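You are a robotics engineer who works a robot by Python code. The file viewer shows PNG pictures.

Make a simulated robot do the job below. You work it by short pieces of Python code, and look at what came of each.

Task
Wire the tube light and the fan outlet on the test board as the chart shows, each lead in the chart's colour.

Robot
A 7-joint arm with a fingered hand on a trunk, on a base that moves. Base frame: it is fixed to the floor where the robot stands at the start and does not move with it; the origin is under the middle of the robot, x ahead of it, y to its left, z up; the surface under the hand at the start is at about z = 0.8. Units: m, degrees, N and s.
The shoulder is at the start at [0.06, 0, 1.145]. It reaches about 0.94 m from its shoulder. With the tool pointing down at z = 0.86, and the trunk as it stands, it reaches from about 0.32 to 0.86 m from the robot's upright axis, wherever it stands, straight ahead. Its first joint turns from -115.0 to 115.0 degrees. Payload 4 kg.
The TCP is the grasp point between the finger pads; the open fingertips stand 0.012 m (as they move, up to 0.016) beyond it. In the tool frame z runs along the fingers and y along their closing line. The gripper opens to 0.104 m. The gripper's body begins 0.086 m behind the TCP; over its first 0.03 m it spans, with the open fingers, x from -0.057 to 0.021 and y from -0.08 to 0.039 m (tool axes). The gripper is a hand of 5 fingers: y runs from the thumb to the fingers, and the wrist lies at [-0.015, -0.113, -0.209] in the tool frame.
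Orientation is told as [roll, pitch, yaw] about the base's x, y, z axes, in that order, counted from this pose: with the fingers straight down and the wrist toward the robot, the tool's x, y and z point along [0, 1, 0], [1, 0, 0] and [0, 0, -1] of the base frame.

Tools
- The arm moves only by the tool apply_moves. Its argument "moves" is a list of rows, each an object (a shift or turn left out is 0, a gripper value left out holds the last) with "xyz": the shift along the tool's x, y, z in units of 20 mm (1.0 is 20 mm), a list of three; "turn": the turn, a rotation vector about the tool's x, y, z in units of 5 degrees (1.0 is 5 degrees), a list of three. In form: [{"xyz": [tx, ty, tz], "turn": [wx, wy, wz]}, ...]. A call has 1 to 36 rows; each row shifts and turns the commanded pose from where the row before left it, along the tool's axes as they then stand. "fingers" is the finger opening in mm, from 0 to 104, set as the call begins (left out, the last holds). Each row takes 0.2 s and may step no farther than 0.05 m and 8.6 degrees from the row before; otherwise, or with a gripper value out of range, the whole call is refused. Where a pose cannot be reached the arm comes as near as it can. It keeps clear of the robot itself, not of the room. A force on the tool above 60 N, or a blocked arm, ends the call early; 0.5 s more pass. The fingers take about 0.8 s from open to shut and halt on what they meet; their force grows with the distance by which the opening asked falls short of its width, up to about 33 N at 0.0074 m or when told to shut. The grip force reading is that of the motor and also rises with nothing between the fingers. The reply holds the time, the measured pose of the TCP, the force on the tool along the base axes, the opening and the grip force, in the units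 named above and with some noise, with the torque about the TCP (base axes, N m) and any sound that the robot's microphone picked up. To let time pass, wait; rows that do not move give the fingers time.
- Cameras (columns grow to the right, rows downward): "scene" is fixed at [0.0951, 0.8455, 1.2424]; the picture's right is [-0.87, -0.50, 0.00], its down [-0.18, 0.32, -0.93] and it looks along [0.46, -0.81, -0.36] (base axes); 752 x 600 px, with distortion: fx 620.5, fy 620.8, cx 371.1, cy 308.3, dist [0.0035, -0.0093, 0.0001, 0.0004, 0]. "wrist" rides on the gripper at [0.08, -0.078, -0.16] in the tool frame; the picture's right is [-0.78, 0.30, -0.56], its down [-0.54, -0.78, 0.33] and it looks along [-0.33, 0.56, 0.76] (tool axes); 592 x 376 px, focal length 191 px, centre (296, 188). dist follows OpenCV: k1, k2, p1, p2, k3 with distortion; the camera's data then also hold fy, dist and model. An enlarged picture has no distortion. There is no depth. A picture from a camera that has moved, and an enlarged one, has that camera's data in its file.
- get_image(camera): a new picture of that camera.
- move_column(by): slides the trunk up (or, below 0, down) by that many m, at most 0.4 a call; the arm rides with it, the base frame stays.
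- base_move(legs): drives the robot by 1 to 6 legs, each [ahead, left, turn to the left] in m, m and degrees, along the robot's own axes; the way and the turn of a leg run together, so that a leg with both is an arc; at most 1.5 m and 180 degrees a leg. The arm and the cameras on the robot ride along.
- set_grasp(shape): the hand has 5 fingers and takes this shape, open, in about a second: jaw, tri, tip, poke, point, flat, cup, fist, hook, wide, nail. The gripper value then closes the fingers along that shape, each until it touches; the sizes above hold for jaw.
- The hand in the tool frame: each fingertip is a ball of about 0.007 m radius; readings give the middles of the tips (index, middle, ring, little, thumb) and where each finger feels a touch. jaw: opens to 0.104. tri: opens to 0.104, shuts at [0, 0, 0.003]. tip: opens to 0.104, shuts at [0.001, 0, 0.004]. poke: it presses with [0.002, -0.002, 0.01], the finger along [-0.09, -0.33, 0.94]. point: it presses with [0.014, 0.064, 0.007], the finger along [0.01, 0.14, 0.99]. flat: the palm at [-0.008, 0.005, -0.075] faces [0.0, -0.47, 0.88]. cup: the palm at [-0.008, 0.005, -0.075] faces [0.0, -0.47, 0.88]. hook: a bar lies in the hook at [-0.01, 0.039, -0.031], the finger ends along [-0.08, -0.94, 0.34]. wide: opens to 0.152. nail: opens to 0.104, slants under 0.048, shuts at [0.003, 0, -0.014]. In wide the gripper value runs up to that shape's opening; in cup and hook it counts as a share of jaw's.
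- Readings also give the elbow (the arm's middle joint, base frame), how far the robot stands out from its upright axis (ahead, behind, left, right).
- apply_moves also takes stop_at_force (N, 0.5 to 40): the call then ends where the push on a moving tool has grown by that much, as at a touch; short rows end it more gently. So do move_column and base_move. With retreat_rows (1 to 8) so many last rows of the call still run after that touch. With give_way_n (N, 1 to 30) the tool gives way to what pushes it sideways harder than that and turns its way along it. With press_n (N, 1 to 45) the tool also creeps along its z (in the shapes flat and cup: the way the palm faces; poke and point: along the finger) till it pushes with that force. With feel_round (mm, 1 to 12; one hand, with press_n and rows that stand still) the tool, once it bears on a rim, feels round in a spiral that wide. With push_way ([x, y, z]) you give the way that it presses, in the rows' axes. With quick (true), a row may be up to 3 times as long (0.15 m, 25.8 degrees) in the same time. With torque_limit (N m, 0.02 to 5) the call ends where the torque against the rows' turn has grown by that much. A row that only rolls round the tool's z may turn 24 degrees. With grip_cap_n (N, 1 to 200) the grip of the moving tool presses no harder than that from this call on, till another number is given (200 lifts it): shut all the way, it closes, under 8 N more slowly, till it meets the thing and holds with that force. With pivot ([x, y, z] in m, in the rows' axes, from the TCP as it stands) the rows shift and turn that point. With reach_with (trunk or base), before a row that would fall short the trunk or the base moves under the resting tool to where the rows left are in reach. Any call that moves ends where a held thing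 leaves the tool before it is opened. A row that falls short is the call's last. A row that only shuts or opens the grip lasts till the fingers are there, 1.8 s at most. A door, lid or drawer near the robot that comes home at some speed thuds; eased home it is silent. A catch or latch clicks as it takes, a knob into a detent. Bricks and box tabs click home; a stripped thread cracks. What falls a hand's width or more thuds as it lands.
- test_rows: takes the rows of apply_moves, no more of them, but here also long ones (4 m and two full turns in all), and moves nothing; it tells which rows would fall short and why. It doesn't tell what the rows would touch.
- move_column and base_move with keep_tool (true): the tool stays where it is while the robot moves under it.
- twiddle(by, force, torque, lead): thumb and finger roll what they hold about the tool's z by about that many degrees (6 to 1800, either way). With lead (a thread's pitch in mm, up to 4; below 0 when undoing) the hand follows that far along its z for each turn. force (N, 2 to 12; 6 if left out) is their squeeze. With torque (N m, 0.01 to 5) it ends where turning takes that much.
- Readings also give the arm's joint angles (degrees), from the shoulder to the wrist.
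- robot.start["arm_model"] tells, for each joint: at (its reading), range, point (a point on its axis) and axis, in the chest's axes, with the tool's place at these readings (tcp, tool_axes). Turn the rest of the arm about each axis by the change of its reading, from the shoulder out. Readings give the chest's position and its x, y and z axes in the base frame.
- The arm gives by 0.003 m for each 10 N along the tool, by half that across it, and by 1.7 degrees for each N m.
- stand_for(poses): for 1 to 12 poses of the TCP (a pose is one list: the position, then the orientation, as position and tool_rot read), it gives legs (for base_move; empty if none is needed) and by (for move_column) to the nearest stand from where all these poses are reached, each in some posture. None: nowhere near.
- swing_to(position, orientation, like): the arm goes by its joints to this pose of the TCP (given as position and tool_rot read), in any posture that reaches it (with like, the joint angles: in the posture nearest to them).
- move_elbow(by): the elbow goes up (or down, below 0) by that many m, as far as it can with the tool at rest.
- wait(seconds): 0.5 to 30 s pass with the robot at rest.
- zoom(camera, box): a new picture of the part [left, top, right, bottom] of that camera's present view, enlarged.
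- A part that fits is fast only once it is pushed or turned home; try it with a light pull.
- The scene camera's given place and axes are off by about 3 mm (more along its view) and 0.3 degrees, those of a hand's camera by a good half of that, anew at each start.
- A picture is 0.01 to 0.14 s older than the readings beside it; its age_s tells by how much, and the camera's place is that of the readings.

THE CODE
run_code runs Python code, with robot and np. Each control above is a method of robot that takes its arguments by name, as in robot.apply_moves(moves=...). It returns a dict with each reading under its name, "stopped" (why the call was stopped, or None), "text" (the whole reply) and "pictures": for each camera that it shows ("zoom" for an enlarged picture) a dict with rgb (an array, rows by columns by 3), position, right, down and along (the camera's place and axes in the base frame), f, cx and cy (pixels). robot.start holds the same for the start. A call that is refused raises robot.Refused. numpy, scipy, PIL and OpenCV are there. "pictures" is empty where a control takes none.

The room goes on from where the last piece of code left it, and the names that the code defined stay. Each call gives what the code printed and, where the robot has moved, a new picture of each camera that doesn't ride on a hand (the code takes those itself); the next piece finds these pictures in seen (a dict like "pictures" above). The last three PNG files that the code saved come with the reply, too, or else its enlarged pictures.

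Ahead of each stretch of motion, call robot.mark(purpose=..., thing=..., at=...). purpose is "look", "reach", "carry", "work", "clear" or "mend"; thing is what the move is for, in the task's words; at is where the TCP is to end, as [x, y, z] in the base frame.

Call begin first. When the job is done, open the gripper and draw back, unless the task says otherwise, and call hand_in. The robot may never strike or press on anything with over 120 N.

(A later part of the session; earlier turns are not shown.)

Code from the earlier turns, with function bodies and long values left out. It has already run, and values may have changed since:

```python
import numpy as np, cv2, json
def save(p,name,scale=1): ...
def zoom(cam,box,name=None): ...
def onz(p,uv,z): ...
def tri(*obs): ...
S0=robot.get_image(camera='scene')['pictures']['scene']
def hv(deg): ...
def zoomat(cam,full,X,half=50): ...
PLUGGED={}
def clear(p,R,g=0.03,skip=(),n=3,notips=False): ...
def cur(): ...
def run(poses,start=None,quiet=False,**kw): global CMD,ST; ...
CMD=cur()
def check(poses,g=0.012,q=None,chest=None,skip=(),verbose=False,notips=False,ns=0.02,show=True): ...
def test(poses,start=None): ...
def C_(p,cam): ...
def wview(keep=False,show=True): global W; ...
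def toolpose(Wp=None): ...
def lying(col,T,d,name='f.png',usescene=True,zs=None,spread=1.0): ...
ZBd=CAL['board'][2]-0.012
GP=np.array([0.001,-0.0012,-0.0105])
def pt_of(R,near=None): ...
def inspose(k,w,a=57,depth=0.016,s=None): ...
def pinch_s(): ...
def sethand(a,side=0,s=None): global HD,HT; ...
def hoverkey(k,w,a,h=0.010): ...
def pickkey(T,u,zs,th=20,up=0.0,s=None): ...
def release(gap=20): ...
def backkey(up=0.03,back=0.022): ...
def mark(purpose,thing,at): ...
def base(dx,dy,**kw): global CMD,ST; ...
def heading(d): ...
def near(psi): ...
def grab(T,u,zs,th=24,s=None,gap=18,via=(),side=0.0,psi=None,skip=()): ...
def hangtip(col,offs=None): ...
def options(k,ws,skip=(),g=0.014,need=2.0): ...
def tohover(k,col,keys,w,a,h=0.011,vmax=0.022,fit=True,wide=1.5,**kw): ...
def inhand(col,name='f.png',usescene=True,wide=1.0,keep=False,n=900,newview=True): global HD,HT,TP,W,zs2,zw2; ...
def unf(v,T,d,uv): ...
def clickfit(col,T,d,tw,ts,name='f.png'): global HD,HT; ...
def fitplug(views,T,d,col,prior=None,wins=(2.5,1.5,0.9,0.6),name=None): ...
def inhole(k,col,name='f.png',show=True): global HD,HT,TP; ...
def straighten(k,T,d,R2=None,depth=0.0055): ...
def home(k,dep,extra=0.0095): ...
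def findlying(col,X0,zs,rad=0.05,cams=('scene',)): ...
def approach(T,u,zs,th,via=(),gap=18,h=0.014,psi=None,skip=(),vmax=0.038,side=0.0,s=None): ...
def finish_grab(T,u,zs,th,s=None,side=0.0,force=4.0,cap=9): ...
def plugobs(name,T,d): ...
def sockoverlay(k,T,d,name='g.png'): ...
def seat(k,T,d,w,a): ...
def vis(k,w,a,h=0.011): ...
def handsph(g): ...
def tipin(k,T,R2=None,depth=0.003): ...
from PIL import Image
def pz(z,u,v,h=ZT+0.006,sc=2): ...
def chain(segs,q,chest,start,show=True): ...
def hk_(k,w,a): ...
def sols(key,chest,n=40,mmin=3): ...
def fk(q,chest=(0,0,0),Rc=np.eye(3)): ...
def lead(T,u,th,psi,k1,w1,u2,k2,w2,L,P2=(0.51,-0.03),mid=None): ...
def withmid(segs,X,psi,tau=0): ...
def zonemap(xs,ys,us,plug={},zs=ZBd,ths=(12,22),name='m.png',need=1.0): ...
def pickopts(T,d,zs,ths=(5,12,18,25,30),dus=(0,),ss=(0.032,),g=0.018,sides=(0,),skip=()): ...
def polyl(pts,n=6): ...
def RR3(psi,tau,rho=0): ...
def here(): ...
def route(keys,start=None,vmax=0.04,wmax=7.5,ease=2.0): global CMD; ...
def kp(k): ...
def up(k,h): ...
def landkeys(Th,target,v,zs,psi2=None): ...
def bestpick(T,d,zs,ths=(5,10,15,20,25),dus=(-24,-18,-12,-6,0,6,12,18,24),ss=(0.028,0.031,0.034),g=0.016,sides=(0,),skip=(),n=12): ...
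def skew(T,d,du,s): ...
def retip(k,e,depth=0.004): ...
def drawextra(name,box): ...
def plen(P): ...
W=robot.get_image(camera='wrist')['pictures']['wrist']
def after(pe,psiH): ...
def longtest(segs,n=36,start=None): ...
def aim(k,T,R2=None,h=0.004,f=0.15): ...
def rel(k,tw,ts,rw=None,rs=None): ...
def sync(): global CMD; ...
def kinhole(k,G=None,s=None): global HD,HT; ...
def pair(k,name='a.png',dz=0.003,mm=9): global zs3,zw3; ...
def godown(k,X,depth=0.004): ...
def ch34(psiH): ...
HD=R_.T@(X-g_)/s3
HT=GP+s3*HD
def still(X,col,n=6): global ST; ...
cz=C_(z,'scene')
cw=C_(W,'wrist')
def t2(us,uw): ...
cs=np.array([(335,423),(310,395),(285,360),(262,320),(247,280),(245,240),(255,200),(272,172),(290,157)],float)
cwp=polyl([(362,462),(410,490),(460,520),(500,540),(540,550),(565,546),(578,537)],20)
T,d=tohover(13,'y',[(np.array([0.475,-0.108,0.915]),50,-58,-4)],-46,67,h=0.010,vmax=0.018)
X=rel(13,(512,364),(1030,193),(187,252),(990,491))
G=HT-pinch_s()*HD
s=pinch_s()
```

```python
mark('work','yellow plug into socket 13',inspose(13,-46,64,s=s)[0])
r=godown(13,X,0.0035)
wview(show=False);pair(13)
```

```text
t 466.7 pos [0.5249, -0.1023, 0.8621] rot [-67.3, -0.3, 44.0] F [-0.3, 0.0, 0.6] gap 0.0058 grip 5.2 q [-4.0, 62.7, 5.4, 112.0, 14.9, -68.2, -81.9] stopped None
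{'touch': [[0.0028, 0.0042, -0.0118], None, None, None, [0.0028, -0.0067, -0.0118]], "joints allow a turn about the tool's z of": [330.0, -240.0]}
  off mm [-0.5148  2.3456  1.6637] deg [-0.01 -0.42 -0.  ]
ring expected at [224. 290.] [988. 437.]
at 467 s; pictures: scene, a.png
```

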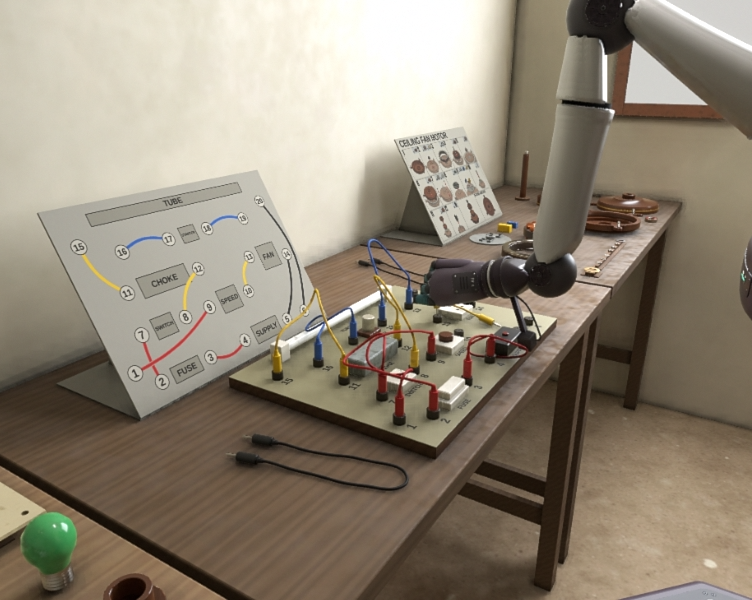

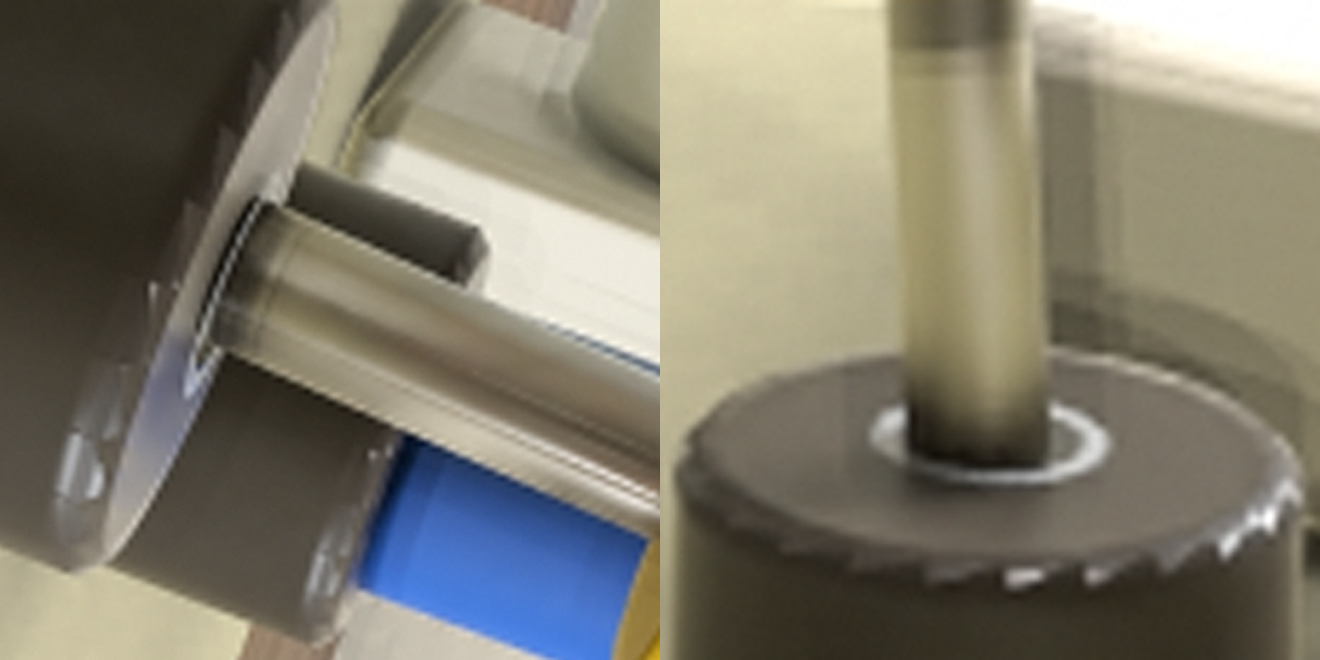

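```python
sync();T,d=kinhole(13,G,s)
ok=seat(13,T,d,-46,64)
if ok: PLUGGED[13]=1
wview(show=False)
z=zoom('scene',[400,240,560,360]);save(z,'z1.png')
Image.fromarray(W['rgb']).resize((1184,752),Image.BICUBIC).save('w.png')
```

```text
depth 1.3 lean [-0.164  0.053] a 76.1 side -5.0
t 469.9 pos [0.519, -0.1022, 0.8447] rot [-64.3, -0.6, 44.1] F [-0.7, 0.5, 13.6] gap 0.005 grip 27.9 q [-3.3, 64.1, 5.8, 111.5, 13.8, -67.0, -79.9] stopped None
{'touch': [[0.0021, 0.0047, -0.0086], None, None, None, [0.0023, -0.0063, -0.0105]], "joints allow a turn about the tool's z of": [330.0, -240.0], 'heard': 'snap'}
SNAP clear [(6.1, 'board', 'cam')]
at 470 s; pictures: scene, z1.png, w.png
```

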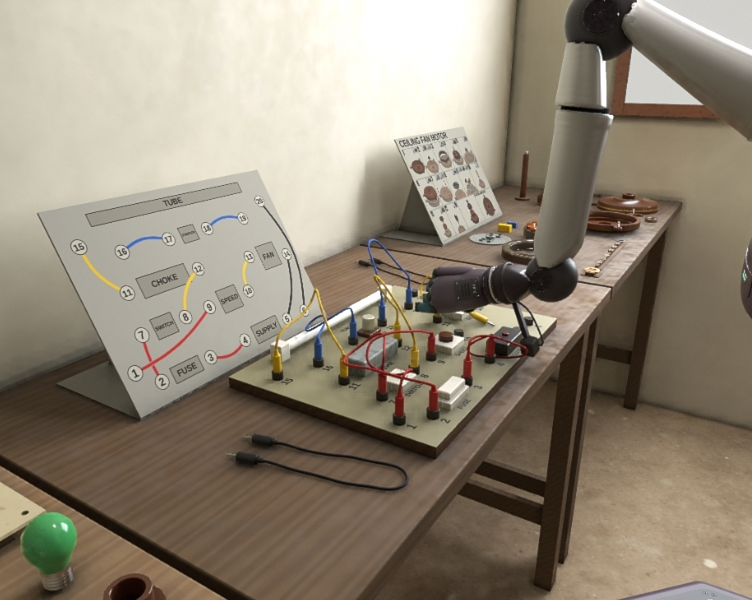

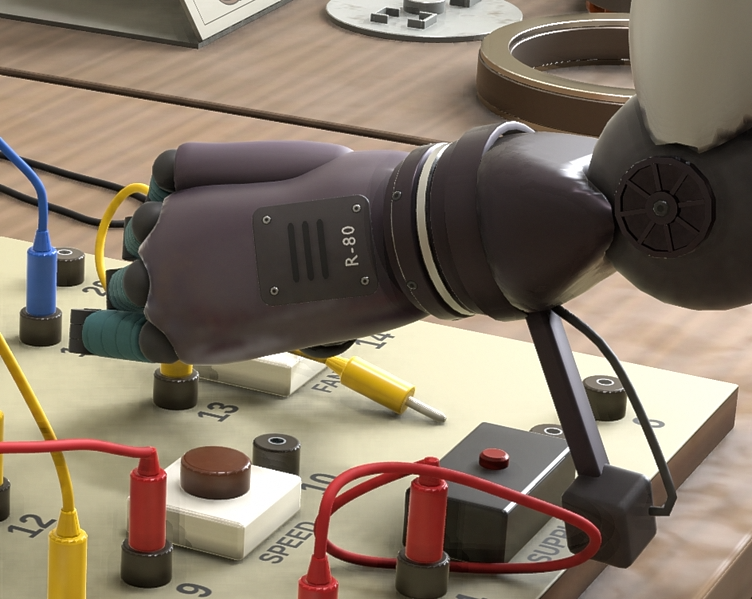

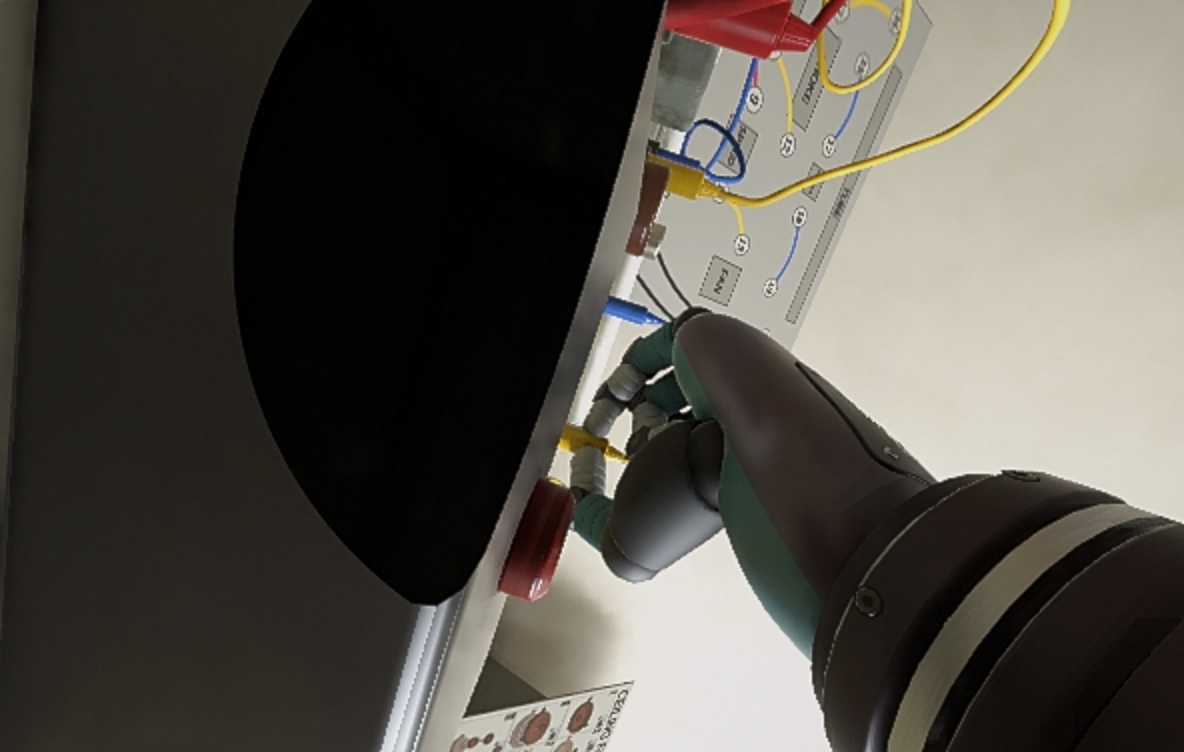

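```python
cz=C_(z,'scene')
for zz in(0.820,0.824,0.828): print(zz,onz(cz,(443,420),zz),onz(cz,(407,400),zz+0.003),onz(cz,(345,368),zz+0.006))
Tf=onz(cz,(443,420),0.8205);Rf=onz(cz,(345,368),0.829);df=(Tf-Rf)/np.linalg.norm(Tf-Rf)
Tf,df=lying('y',Tf,df,usescene='only',spread=0.7)
```

```text
0.82 [ 0.4148 -0.1209  0.82  ] [ 0.4308 -0.1257  0.823 ] [ 0.46   -0.1372  0.826 ]
0.824 [ 0.4118 -0.1117  0.824 ] [ 0.4276 -0.1164  0.827 ] [ 0.4566 -0.1277  0.83  ]
0.828 [ 0.4088 -0.1025  0.828 ] [ 0.4244 -0.1071  0.831 ] [ 0.4531 -0.1183  0.834 ]
scores [np.float64(17.0), np.float64(18.0), np.float64(17.9), np.float64(17.0), np.float64(18.0)]
tip [ 0.4376 -0.1914  0.7884] u 183.6 slope -20.5 at30 [ 0.4656 -0.1896  0.7989]
at 470 s; pictures: f.png
```

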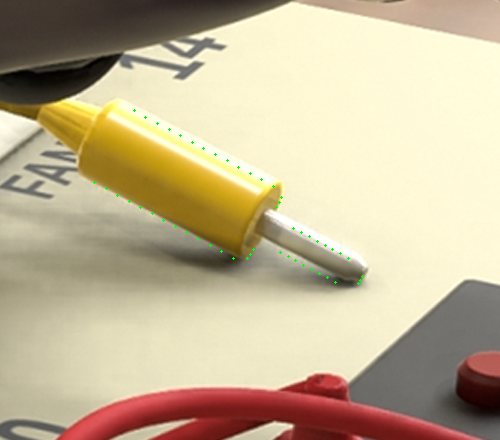

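```python
Tf=np.array([0.4148,-0.1209,0.8198]);df=(Tf-[0.4566,-0.1277,0.83]);df/=np.linalg.norm(df)
vs=[C_(zoomat('scene',S0,Tf-0.02*df,half=50),'scene')]
Tf,df=fitplug(vs,Tf,df,'y',prior=lambda T2,d2:np.r_[(T2[2]-0.8192)/0.0002,(d2[2]+0.28)/0.03],wins=(2,1.2,0.7),name='f.png')
print(Tf,df,heading(df),Tf-0.033*df)
bestpick(Tf,df,ZBd+0.0015,ths=(0,5,10,15,20),ss=(0.028,0.031,0.034))
```

```text
[ 0.4146 -0.1207  0.8192] [-0.9518  0.0908 -0.2929] 174.5532545996293 [ 0.446  -0.1237  0.8289]
(0.028, 0, 0, 5, [(-0.0, 'board', 'ttip'), (1.5, 'P13', 'lpip')])
(0.031, 0, 0, 0, [(-0.0, 'board', 'itip'), (1.3, 'P13', 'lpip')])
(0.028, 0, 0, 0, [(-0.0, 'board', 'itip'), (3.5, 'P13', 'lpip')])
(0.031, 0, 0, 5, [(-0.5, 'P13', 'lpip'), (-0.0, 'board', 'ttip')])
(0.034, -6, 0, 20, [(-0.1, 'board', 'ttip'), (1.0, 'fan', 'rdip')])
(0.031, -6, 0, 20, [(-0.2, 'P13', 'lmcp'), (-0.1, 'board', 'ttip')])
(0.034, 0, 0, 0, [(-0.7, 'P13', 'lpip'), (-0.0, 'board', 'itip')])
(0.034, -6, 0, 10, [(-0.1, 'board', 'ttip'), (0.7, 'P13', 'lmcp')])
(0.031, -6, 0, 10, [(-0.1, 'board', 'ttip'), (0.6, 'P13', 'lmcp')])
(0.028, -6, 0, 10, [(-0.1, 'board', 'ttip'), (0.9, 'P13', 'lmcp')])
(0.034, -6, 0, 5, [(-0.0, 'board', 'ttip'), (1.8, 'P13', 'lpip')])
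(0.031, -6, 0, 5, [(-0.0, 'board', 'ttip'), (2.9, 'P13', 'lpip')])
at 470 s; pictures: f.png
```

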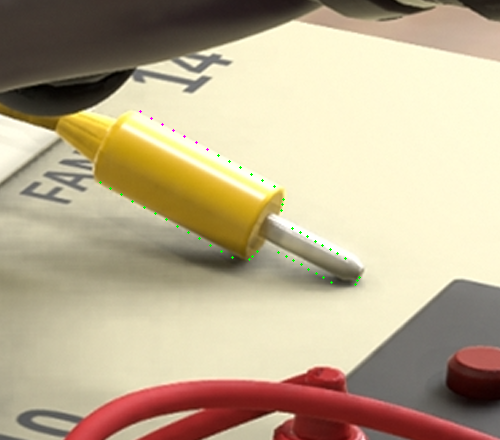

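```python
for s_ in(0.030,0.033):
  for du in(0,-6,-12):
    for th in(-5,0,5,10):
        Ts,us=skew(Tf*[1,1,0]+(1-np.linalg.norm(df[:2]))*s_*hv(heading(df)),df,du,s_)
        k=pickkey(Ts,us,ZBd+0.0025,th,s=s_);print(s_,du,th,clear(*kp(k),0.017,n=3,skip=('board','table')))
options(10,[10,20,30,40,50])
for w in(10,20,30,40): print(w,vis(10,w,67))
```

```text
0.03 0 -5 [(5.5, 'P13', 'lpip'), (15.8, 'fan', 'mdip'), (16.9, 's10', 'ipip')]
0.03 0 0 [(3.0, 'P13', 'lpip'), (13.2, 'fan', 'rdip'), (16.8, 's10', 'ipip')]
0.03 0 5 [(1.0, 'P13', 'lpip'), (10.5, 'fan', 'rdip'), (16.7, 's10', 'ipip')]
0.03 0 10 [(-1.5, 'P13', 'lmcp'), (7.8, 'fan', 'rdip'), (16.6, 's10', 'ipip')]
0.03 -6 -5 [(7.0, 'P13', 'lpip'), (15.5, 'fan', 'mdip'), (16.5, 's10', 'ipip')]
0.03 -6 0 [(5.3, 'P13', 'lpip'), (13.3, 'fan', 'rdip'), (16.9, 's10', 'ipip')]
0.03 -6 5 [(4.0, 'P13', 'lpip'), (10.5, 'fan', 'rdip'), (17.1, 's10', 'ipip')]
0.03 -6 10 [(1.5, 'P13', 'lmcp'), (7.8, 'fan', 'rdip'), (17.4, 's10', 'ipip')]
0.03 -12 -5 [(9.9, 'P13', 'lpip'), (15.3, 'fan', 'mdip'), (17.1, 's10', 'ipip')]
0.03 -12 0 [(8.9, 'P13', 'lpip'), (13.3, 'fan', 'rdip'), (17.8, 's10', 'ipip')]
0.03 -12 5 [(8.3, 'P13', 'lpip'), (10.6, 'fan', 'rdip'), (18.5, 's10', 'ipip')]
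0.03 -12 10 [(6.4, 'P13', 'lmcp'), (7.8, 'fan', 'rdip'), (19.1, 's10', 'ipip')]
0.033 0 -5 [(3.2, 'P13', 'lpip'), (13.6, 'fan', 'mdip'), (16.6, 's10', 'ipip')]
0.033 0 0 [(0.9, 'P13', 'lpip'), (11.8, 'fan', 'mdip'), (16.7, 's10', 'ipip')]
0.033 0 5 [(-0.9, 'P13', 'lpip'), (10.0, 'fan', 'mdip'), (16.8, 's10', 'ipip')]
0.033 0 10 [(-2.2, 'P13', 'lpip'), (7.8, 'fan', 'rdip'), (16.8, 's10', 'ipip')]
0.033 -6 -5 [(5.2, 'P13', 'lpip'), (13.3, 'fan', 'mdip'), (16.6, 's10', 'ipip')]
0.033 -6 0 [(3.7, 'P13', 'lpip'), (11.6, 'fan', 'mdip'), (17.1, 's10', 'ipip')]
0.033 -6 5 [(2.7, 'P13', 'lpip'), (9.8, 'fan', 'mdip'), (17.5, 's10', 'ipip')]
0.033 -6 10 [(1.3, 'P13', 'lmcp'), (7.8, 'fan', 'rdip'), (17.9, 's10', 'ipip')]
0.033 -12 -5 [(8.5, 'P13', 'lpip'), (13.1, 'fan', 'mdip'), (17.6, 's10', 'ipip')]
0.033 -12 0 [(7.7, 'P13', 'lpip'), (11.4, 'fan', 'mdip'), (18.4, 's10', 'ipip')]
0.033 -12 5 [(7.4, 'P13', 'lpip'), (9.7, 'fan', 'mdip'), (19.2, 's10', 'ipip')]
0.033 -12 10 [(6.4, 'P13', 'lmcp'), (7.8, 'fan', 'rdip'), (19.9, 's10', 'ipip')]
10 w 10 final a 50 (2.0, 'knob', 'idip') tip-in a 75 (4.5, 'table', 'cam')
10 w 20 final a 67 (3.2, 'board', 'cam') tip-in a 72 (5.7, 'board', 'cam')
10 w 30 final a 64 (4.3, 'board', 'cam') tip-in a 69 (5.6, 'board', 'cam')
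10 w 40 final a 65 (2.4, 'board', 'cam') tip-in a 70 (3.4, 'board', 'cam')
10 w 50 final a 66 (2.4, 'supply', 'ipip') tip-in a 72 (3.0, 'board', 'cam')
10 (np.float64(10.0), 'ipip')
20 (np.float64(9.7), 'idip')
30 (np.float64(9.6), 'idip')
40 (np.float64(11.7), 'idip')
at 470 s; pictures: none, as the robot has not moved
```

```python
s_=0.032
def flat(T,d,s): return np.r_[(T-s*d)[:2],0]+s*hv(heading(d))
Ts,us=skew(flat(Tf,df,s_),df,-8,s_)
kk=pickkey(Ts,us,ZBd+0.0025,0,s=s_);print(kk)
bk=backkey(0.03,0.024);print(bk)
via=[bk,(np.array([0.462,-0.098,0.897]),60,-38)]
P=route(via+[up(kk,0.05),up(kk,0.02)],vmax=0.03);check(P,0.018,ns=0,verbose=True)
test(P)
```

```text
(array([ 0.4466, -0.1247,  0.8247]), np.float64(76.5532545996293), 0)
(array([ 0.4945, -0.0767,  0.8745]), np.float64(44.0), np.float64(-63.999999999999986))
0 [ 0.5147 -0.0948  0.8492] [ -4.  63.   6. 112.  16. -66. -81.] 0.0 (0.3, 'P13', 'ttip')
1 [ 0.5038 -0.0835  0.8689] [ -5.  60.   7. 115.  18. -66. -82.] 0.0 (11.7, 'P13', 'ttip')
2 [ 0.4888 -0.0864  0.8819] [ -2.  54.   8. 120.  11. -61. -78.] 0.0 (19.1, 'P13', 'itip')
3 [ 0.4816 -0.0906  0.8862] [  4.  50.   9. 122.   1. -53. -74.] 0.0001 (23.9, 'P13', 'itip')
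4 [ 0.4759 -0.0947  0.8885] [ 10.  47.  10. 122. -10. -44. -67.] 0.0001 (28.4, 'P13', 'itip')
5 [ 0.4709 -0.0988  0.8894] [ 17.  45.  14. 120. -23. -35. -60.] 0.0001 (32.4, 'P13', 'itip')
6 [ 0.4664 -0.1029  0.8887] [ 27.  45.  22. 118. -38. -24. -50.] 0.0 (34.8, 'P13', 'idip')
7 [ 0.4624 -0.1069  0.8871] [ 41.  50.  36. 114. -56. -11. -39.] 0.0001 (36.2, 'P13', 'idip')
8 [ 0.4587 -0.1109  0.8849] [ 59.  67.  61. 109. -70.  15. -40.] 0.0 (37.5, 'P13', 'idip')
9 [ 0.4552 -0.1149  0.8819] [ 62.  76.  69. 104. -62.  30. -51.] 0.0 (38.7, 'P13', 'idip')
10 [ 0.4518 -0.119   0.8778] [ 62.  81.  72.  98. -56.  41. -58.] 0.0 (39.8, 'P13', 'idip')
11 [ 0.4484 -0.1231  0.8696] [ 60.  84.  73.  92. -51.  50. -63.] 0.0001 (32.2, 'P13', 'rpip')
12 [ 0.4479 -0.1238  0.8451] [ 59.  86.  72.  90. -52.  50. -64.] 0.0 (13.4, 'P13', 'lpip')
13 [ 0.4479 -0.1238  0.8342] [ 59.  87.  71.  90. -52.  49. -65.] 0.0002 (6.9, 'P13', 'lpip')
rows 14 ik err 0.0002 margin 30 q end [ 59.  87.  71.  90. -52.  49. -65.] clear (0.3, 'P13', 'ttip', 0) arm 0.057
every row is in reach
at 470 s; pictures: scene
```

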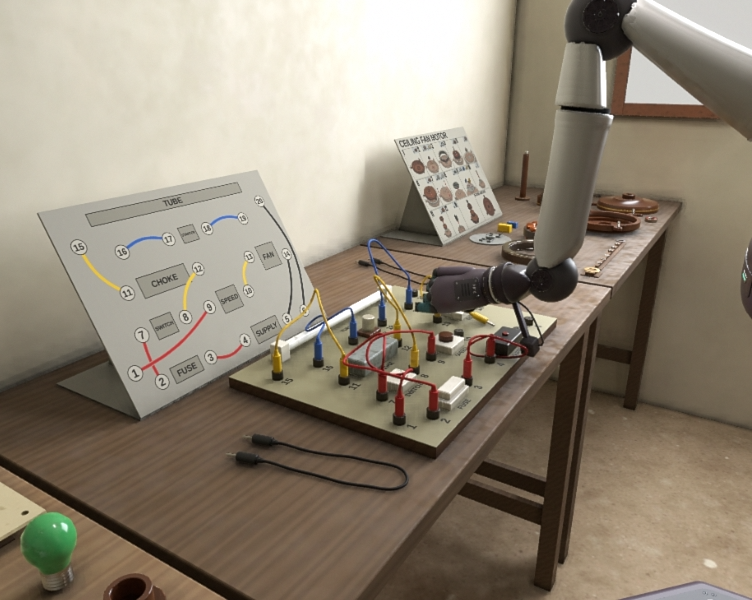

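```python
mark('clear','yellow plug in socket 13',kp(bk)[0]);release(18)
mark('reach','free yellow plug',kp(kk)[0])
P=route(via+[up(kk,0.05),up(kk,0.02)],vmax=0.03);r=run(P,fingers=17)
wview(show=False)
z=zoom('scene',[400,220,560,360]);save(z,'z1.png')
Tf,df=lying('y',Tf,df,spread=0.8)
```

```text
t 475.3 pos [0.447, -0.1264, 0.8327] rot [-0.4, 0.0, 76.7] F [-0.2, 0.3, -0.3] gap 0.0174 grip 0.1 q [59.5, 87.3, 70.2, 90.5, -51.9, 48.3, -65.7] stopped None
{"joints allow a turn about the tool's z of": [290.0, -130.0]}
  off mm [-0.8984 -2.6261 -1.5215] deg [-0.09 -0.39  0.15]
scores [np.float64(68.8), np.float64(68.8), np.float64(68.8), np.float64(68.8), np.float64(68.8)]
tip [ 0.4153 -0.1231  0.8193] u 176.7 slope -16.0 at30 [ 0.4441 -0.1247  0.8276]
at 475 s; pictures: scene, z1.png, f.png
```

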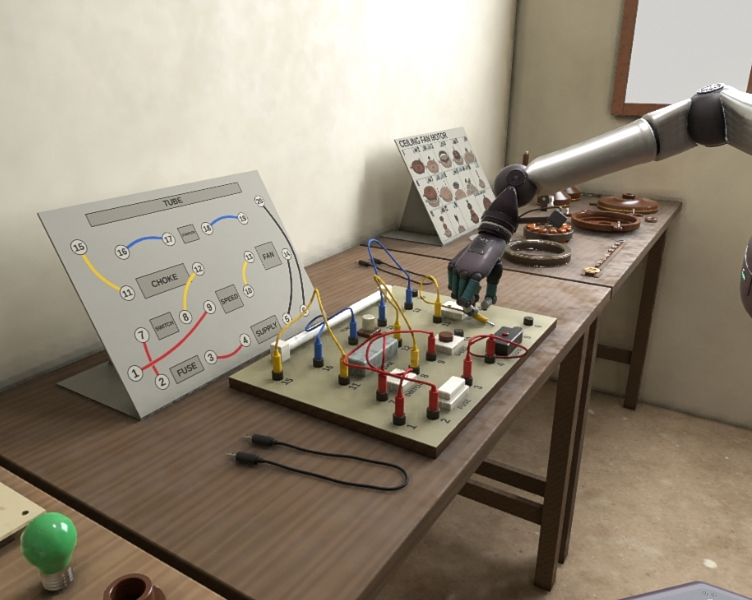

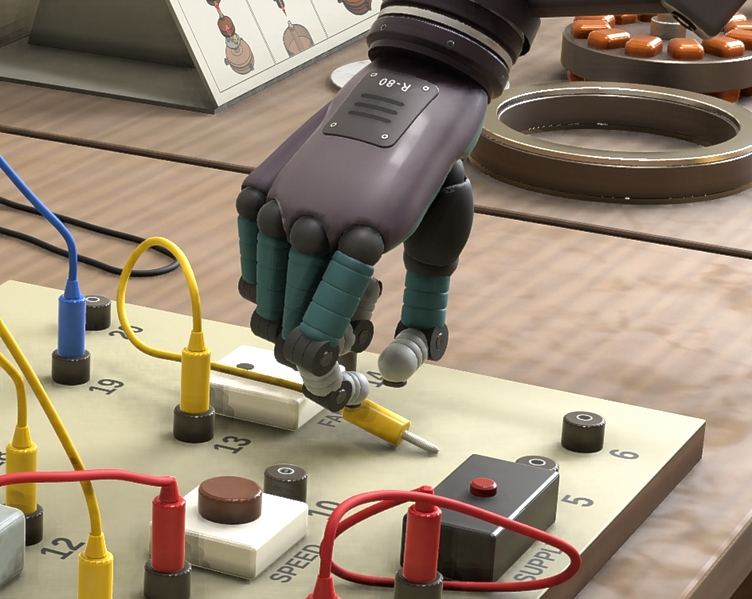

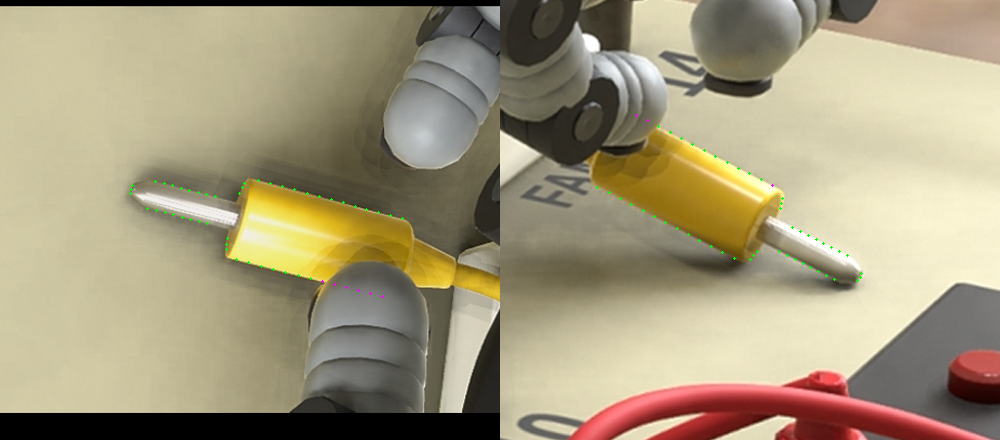

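```python
Ts,us=skew(flat(Tf,df,s_),df,-9,s_)
ok=finish_grab(Ts,us,ZBd+0.002,0,s=s_,side=0.001,cap=10);print(ok)
sethand(74,0,s_)
T,d=inhand('y',wide=1.5)
options(10,[20,25,30,35,40])
```

```text
pads over surface 4.6 mm None [[0.0058, 0.0117, -0.0066], None, None, None, None]
gap 0.0072 grip 9.4 F [0.4, 0.4, 1.0] touch [[0.0034, 0.0059, -0.0152], None, None, None, [0.005, -0.0077, -0.0153]]
True
rings [5, 6, 10, 14] corr [-1.3   0.17 -1.08  0.   -0.36 -0.33] max res 0.2
scores [np.float64(46.5), np.float64(45.7), np.float64(44.8), np.float64(22.9), np.float64(17.7)]
a 84.3 side -9.6 s 32.1 axis off pinch [ 1.   1.7 -6.6]
10 w 20 final a 56 (2.0, 'speed', 'idip') tip-in a 68 (4.0, 'board', 'cam')
10 w 25 final a 57 (2.0, 'speed', 'idip') tip-in a 67 (4.5, 'board', 'cam')
10 w 30 final a 60 (2.1, 'speed', 'idip') tip-in a 67 (4.3, 'board', 'cam')
10 w 35 final a 60 (2.3, 'supply', 'iprox') tip-in a 67 (4.5, 'board', 'cam')
10 w 40 final a 60 (2.2, 'supply', 'iprox') tip-in a 67 (4.5, 'board', 'cam')
at 479 s; pictures: scene, f.png
```

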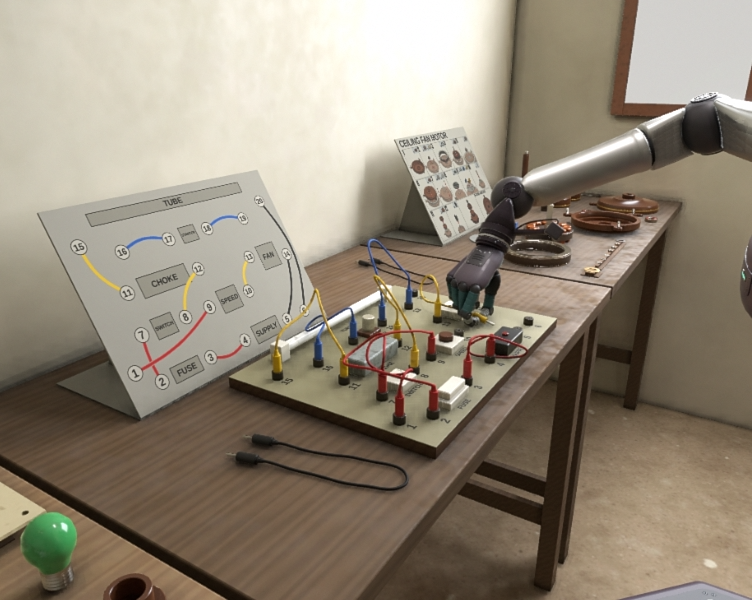

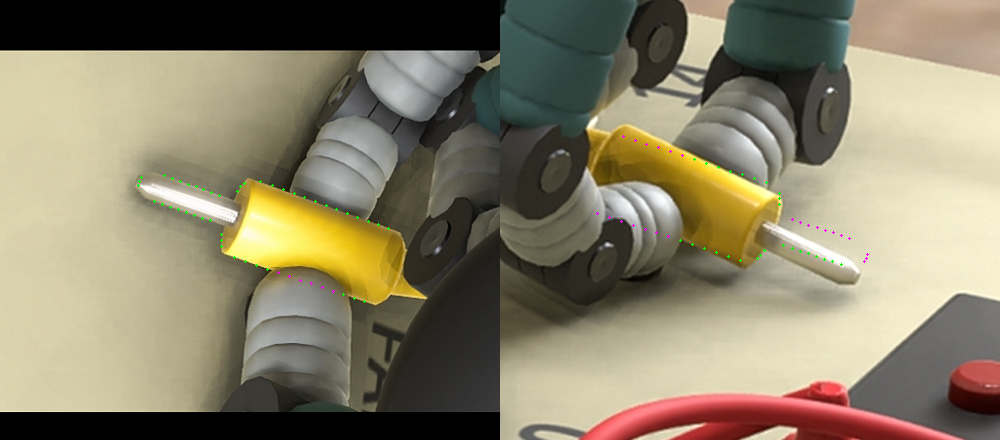

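```python
T,d=lying('y',Tf,df,spread=0.8)
p_,R_=toolpose();HT,HD=R_.T@(T-p_),R_.T@d
print('a %.1f side %.1f s %.1f'%(np.degrees(np.arctan2(HD[0],HD[2])),np.degrees(np.arcsin(HD[1])),pinch_s()*1000),'axis off pinch',((HT-pinch_s()*HD-GP)*1000).round(1))
print(cur()[0],p_,CMD[0])
options(10,[20,25,30,35,40,45])
```

```text
scores [np.float64(68.5), np.float64(68.5), np.float64(68.5), np.float64(67.5), np.float64(67.5)]
tip [ 0.4152 -0.1216  0.8212] u 174.4 slope -12.8 at30 [ 0.4444 -0.1244  0.8278]
a 77.5 side -6.5 s 31.5 axis off pinch [ 1.8  1.3 -7.3]
[ 0.4472 -0.1253  0.8103] [ 0.4486 -0.1252  0.8104] [ 0.449  -0.124   0.8127]
10 w 20 final a None (1.9, 'speed', 'idip') tip-in a 69 (4.6, 'board', 'cam')
10 w 25 final a 50 (2.0, 'speed', 'idip') tip-in a 67 (5.5, 'board', 'cam')
10 w 30 final a 54 (2.0, 'speed', 'idip') tip-in a 67 (5.3, 'board', 'cam')
10 w 35 final a 59 (2.4, 'speed', 'idip') tip-in a 67 (5.5, 'board', 'cam')
10 w 40 final a 59 (2.3, 'supply', 'iprox') tip-in a 67 (5.5, 'board', 'cam')
10 w 45 final a 59 (2.3, 'supply', 'iprox') tip-in a 67 (5.5, 'board', 'cam')
at 479 s; pictures: f.png
```

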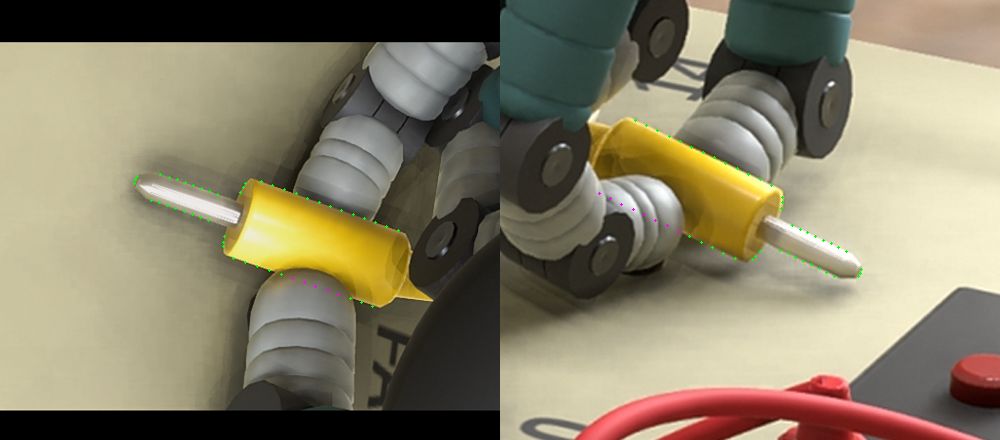

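```python
p0=cur()[0];Rc=CMD[1];p1=p0+[0.0018,0.0003,0.0062]
mark('mend','free yellow plug',p1)
r=run([(CMD[0],Rc),((CMD[0]+p1)/2,Rc),(p1,Rc),(p1,Rc)],fingers=14)
wview(show=False);T,d=lying('y',Tf,df,spread=0.8)
p_,R_=toolpose();HT,HD=R_.T@(T-p_),R_.T@d
print('a %.1f side %.1f s %.1f'%(np.degrees(np.arctan2(HD[0],HD[2])),np.degrees(np.arcsin(HD[1])),pinch_s()*1000),'axis off pinch',((HT-pinch_s()*HD-GP)*1000).round(1))
```

```text
t 480.7 pos [0.4479, -0.1269, 0.815] rot [-0.4, -0.1, 77.7] F [-0.7, -0.1, -0.7] gap 0.0137 grip 0.0 q [59.0, 89.0, 69.8, 89.1, -52.4, 48.9, -67.5] stopped None
{"joints allow a turn about the tool's z of": [290.0, -130.0]}
  off mm [-1.1 -1.9 -1.5] deg [ 0.01 -0.41  0.05]
scores [np.float64(68.4), np.float64(68.4), np.float64(68.4), np.float64(68.5), np.float64(68.4)]
tip [ 0.4163 -0.123   0.8194] u 176.1 slope -14.6 at30 [ 0.4452 -0.125   0.827 ]
a 75.6 side -8.1 s 31.2 axis off pinch [ 1.   2.5 -2.5]
at 481 s; pictures: scene, f.png
```

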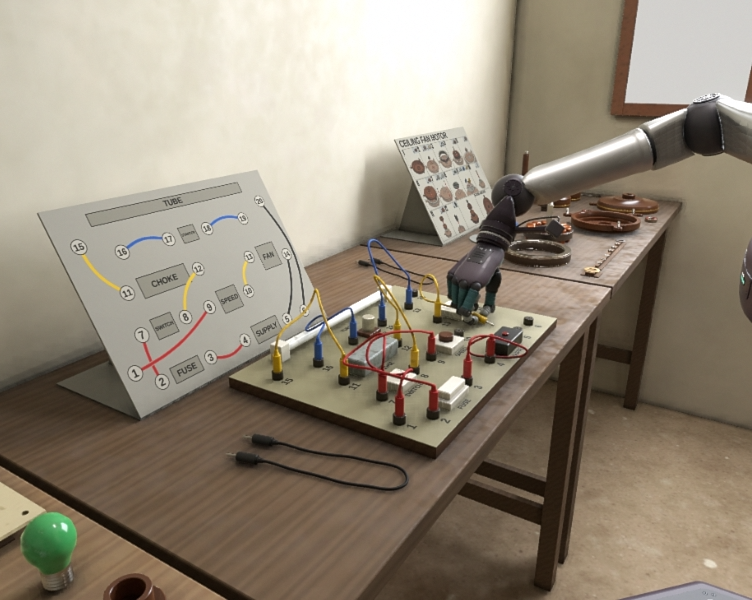

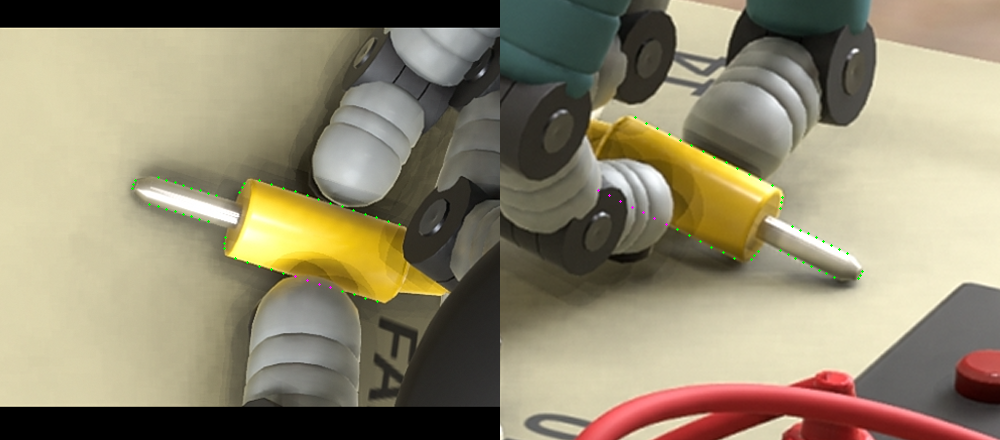

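```python
p0,Rc=CMD;p1=p0+[0.0035,0.001,0.0012]
r=run([(p1,Rc),(p1,Rc)],quiet=True)
r=run([(p1,Rc)]*3,fingers=0,grip_cap_n=10)
wview(show=False);T,d=lying('y',T,d,spread=0.8)
p_,R_=toolpose();HT,HD=R_.T@(T-p_),R_.T@d
print('a %.1f side %.1f s %.1f'%(np.degrees(np.arctan2(HD[0],HD[2])),np.degrees(np.arcsin(HD[1])),pinch_s()*1000),'axis off pinch',((HT-pinch_s()*HD-GP)*1000).round(1))
options(10,[20,25,30,35,40,45])
```

```text
t 483.0 pos [0.452, -0.1255, 0.8169] rot [-0.4, -0.1, 77.6] F [0.5, -1.1, 0.1] gap 0.006 grip 9.9 q [58.5, 89.0, 70.0, 88.4, -52.1, 49.2, -67.6] stopped None
{'mean force': [0.15, 0.01, 0.05], 'touch': [[0.0028, 0.0051, -0.0132], None, None, None, [0.0029, -0.0059, -0.0125]], "joints allow a turn about the tool's z of": [290.0, -130.0]}
  off mm [-0.5 -1.5 -0.8] deg [ 0.01 -0.41 -0.05]
scores [np.float64(61.5), np.float64(61.5), np.float64(61.5), np.float64(61.5), np.float64(61.5)]
tip [ 0.4165 -0.1212  0.8199] u 173.2 slope -13.4 at30 [ 0.4454 -0.1246  0.8269]
a 77.0 side -5.3 s 35.1 axis off pinch [ 0.6  1.4 -1.9]
10 w 20 final a 66 (2.4, 'supply', 'iprox') tip-in a 72 (3.6, 'board', 'cam')
10 w 25 final a 65 (2.2, 'supply', 'iprox') tip-in a 69 (4.3, 'board', 'cam')
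10 w 30 final a 64 (2.2, 'board', 'cam') tip-in a 69 (3.5, 'board', 'cam')
10 w 35 final a 64 (2.2, 'board', 'cam') tip-in a 69 (4.3, 'board', 'cam')
10 w 40 final a 64 (2.1, 'supply', 'iprox') tip-in a 69 (4.3, 'board', 'cam')
10 w 45 final a 64 (2.1, 'supply', 'iprox') tip-in a 69 (4.6, 'board', 'cam')
at 483 s; pictures: scene, f.png
```

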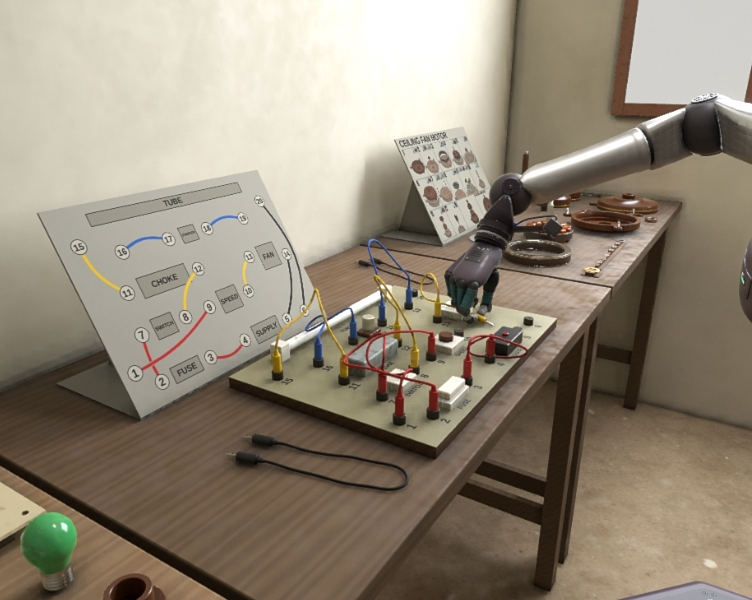

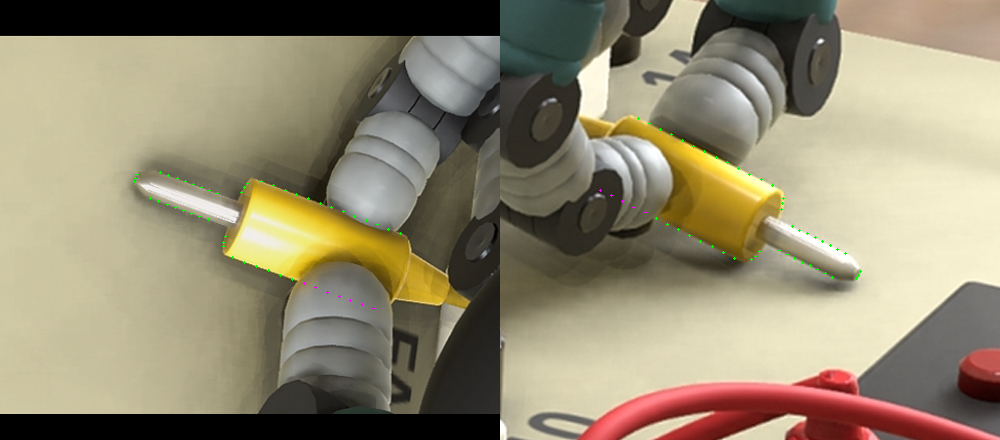

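```python
g_,psi_,tau_=here()
hk=hoverkey(10,30,67,0.010)
mark('carry','yellow plug to socket 10',kp(hk)[0])
keys=[(g_+[-0.002,0,0.035],psi_+2,tau_-4),(np.array([0.452,-0.10,0.912]),98,-32)]
T,d=tohover(10,'y',keys,30,67,h=0.010,vmax=0.022)
pair(10,dz=0.0045)
```

```text
rows 15 ik err 0.0002 margin 28 q end [  75.  121.   85.  101.  -60.   46. -144.] clear (2.7, 'P13', 'lpip', 0) arm 0.094
every row is in reach
t 487.1 pos [0.4656, -0.041, 0.8706] rot [-67.1, -0.2, 120.0] F [0.6, -0.6, -1.3] gap 0.0058 grip 9.9 q [73.6, 113.6, 78.3, 100.6, -46.3, 39.4, -153.2] stopped None
{'touch': [[0.0029, 0.0048, -0.0135], None, None, None, [0.0024, -0.0058, -0.0133]], "joints allow a turn about the tool's z of": [0.0, -270.0]}
  off mm [-0.446  -2.2643 -0.6204] deg [ 0.22  0.01 -0.  ]
rings [5, 6] corr [-1.03  0.13  0.23  0.07 -0.24 -0.12] max res 0.3
scores [np.float64(37.2), np.float64(38.8), np.float64(39.9), np.float64(38.9), np.float64(38.0)]
a 78.1 side -4.6 s 34.6 axis off pinch [ 0.5  1.6 -1.8]
tip-socket [-0.8029 -1.0262  8.8192] [-0.1268 -0.16   -0.9789]
ring expected at [172. 270.] [985. 489.]
at 488 s; pictures: scene, f.png, a.png
```

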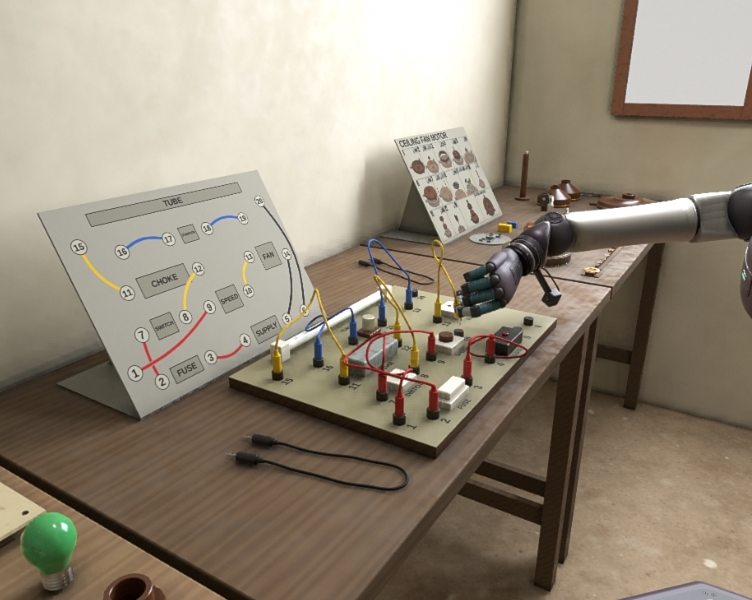

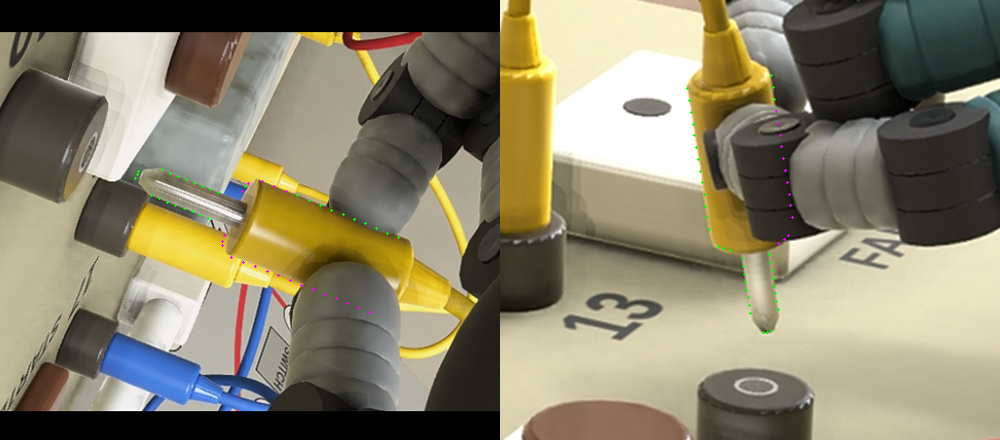

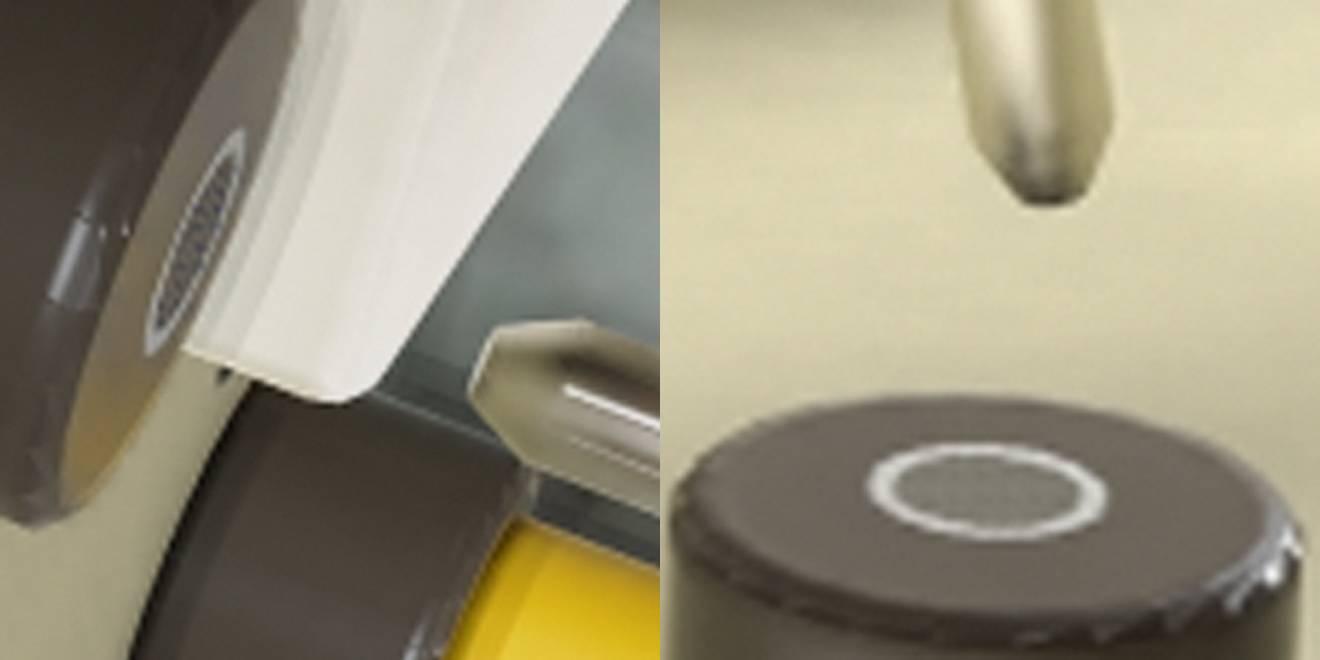

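```python
X=rel(10,(481,360),(1045,197),(196,242),(988,492))
G=HT-pinch_s()*HD; s=pinch_s()
mark('work','yellow plug into socket 10',inspose(10,30,63,s=s)[0])
r=godown(10,X,0.004)
wview(show=False);pair(10)
```

```text
tip-socket [-0.6957 -1.2386  8.2382] miss [0.0151 0.0151]
t 490.4 pos [0.4662, -0.0389, 0.8568] rot [-67.4, 0.1, 120.0] F [0.0, 0.4, 1.7] gap 0.0058 grip 9.5 q [72.9, 112.4, 75.9, 99.8, -42.5, 37.5, -157.4] stopped None
{'touch': [[0.0029, 0.0053, -0.013], None, None, None, [0.0026, -0.0058, -0.0128]], "joints allow a turn about the tool's z of": [0.0, -270.0]}
  off mm [-0.5417 -1.4029 -2.1823] deg [ 0.11 -0.4   0.  ]
ring expected at [226. 290.] [989. 438.]
at 490 s; pictures: scene, a.png
```

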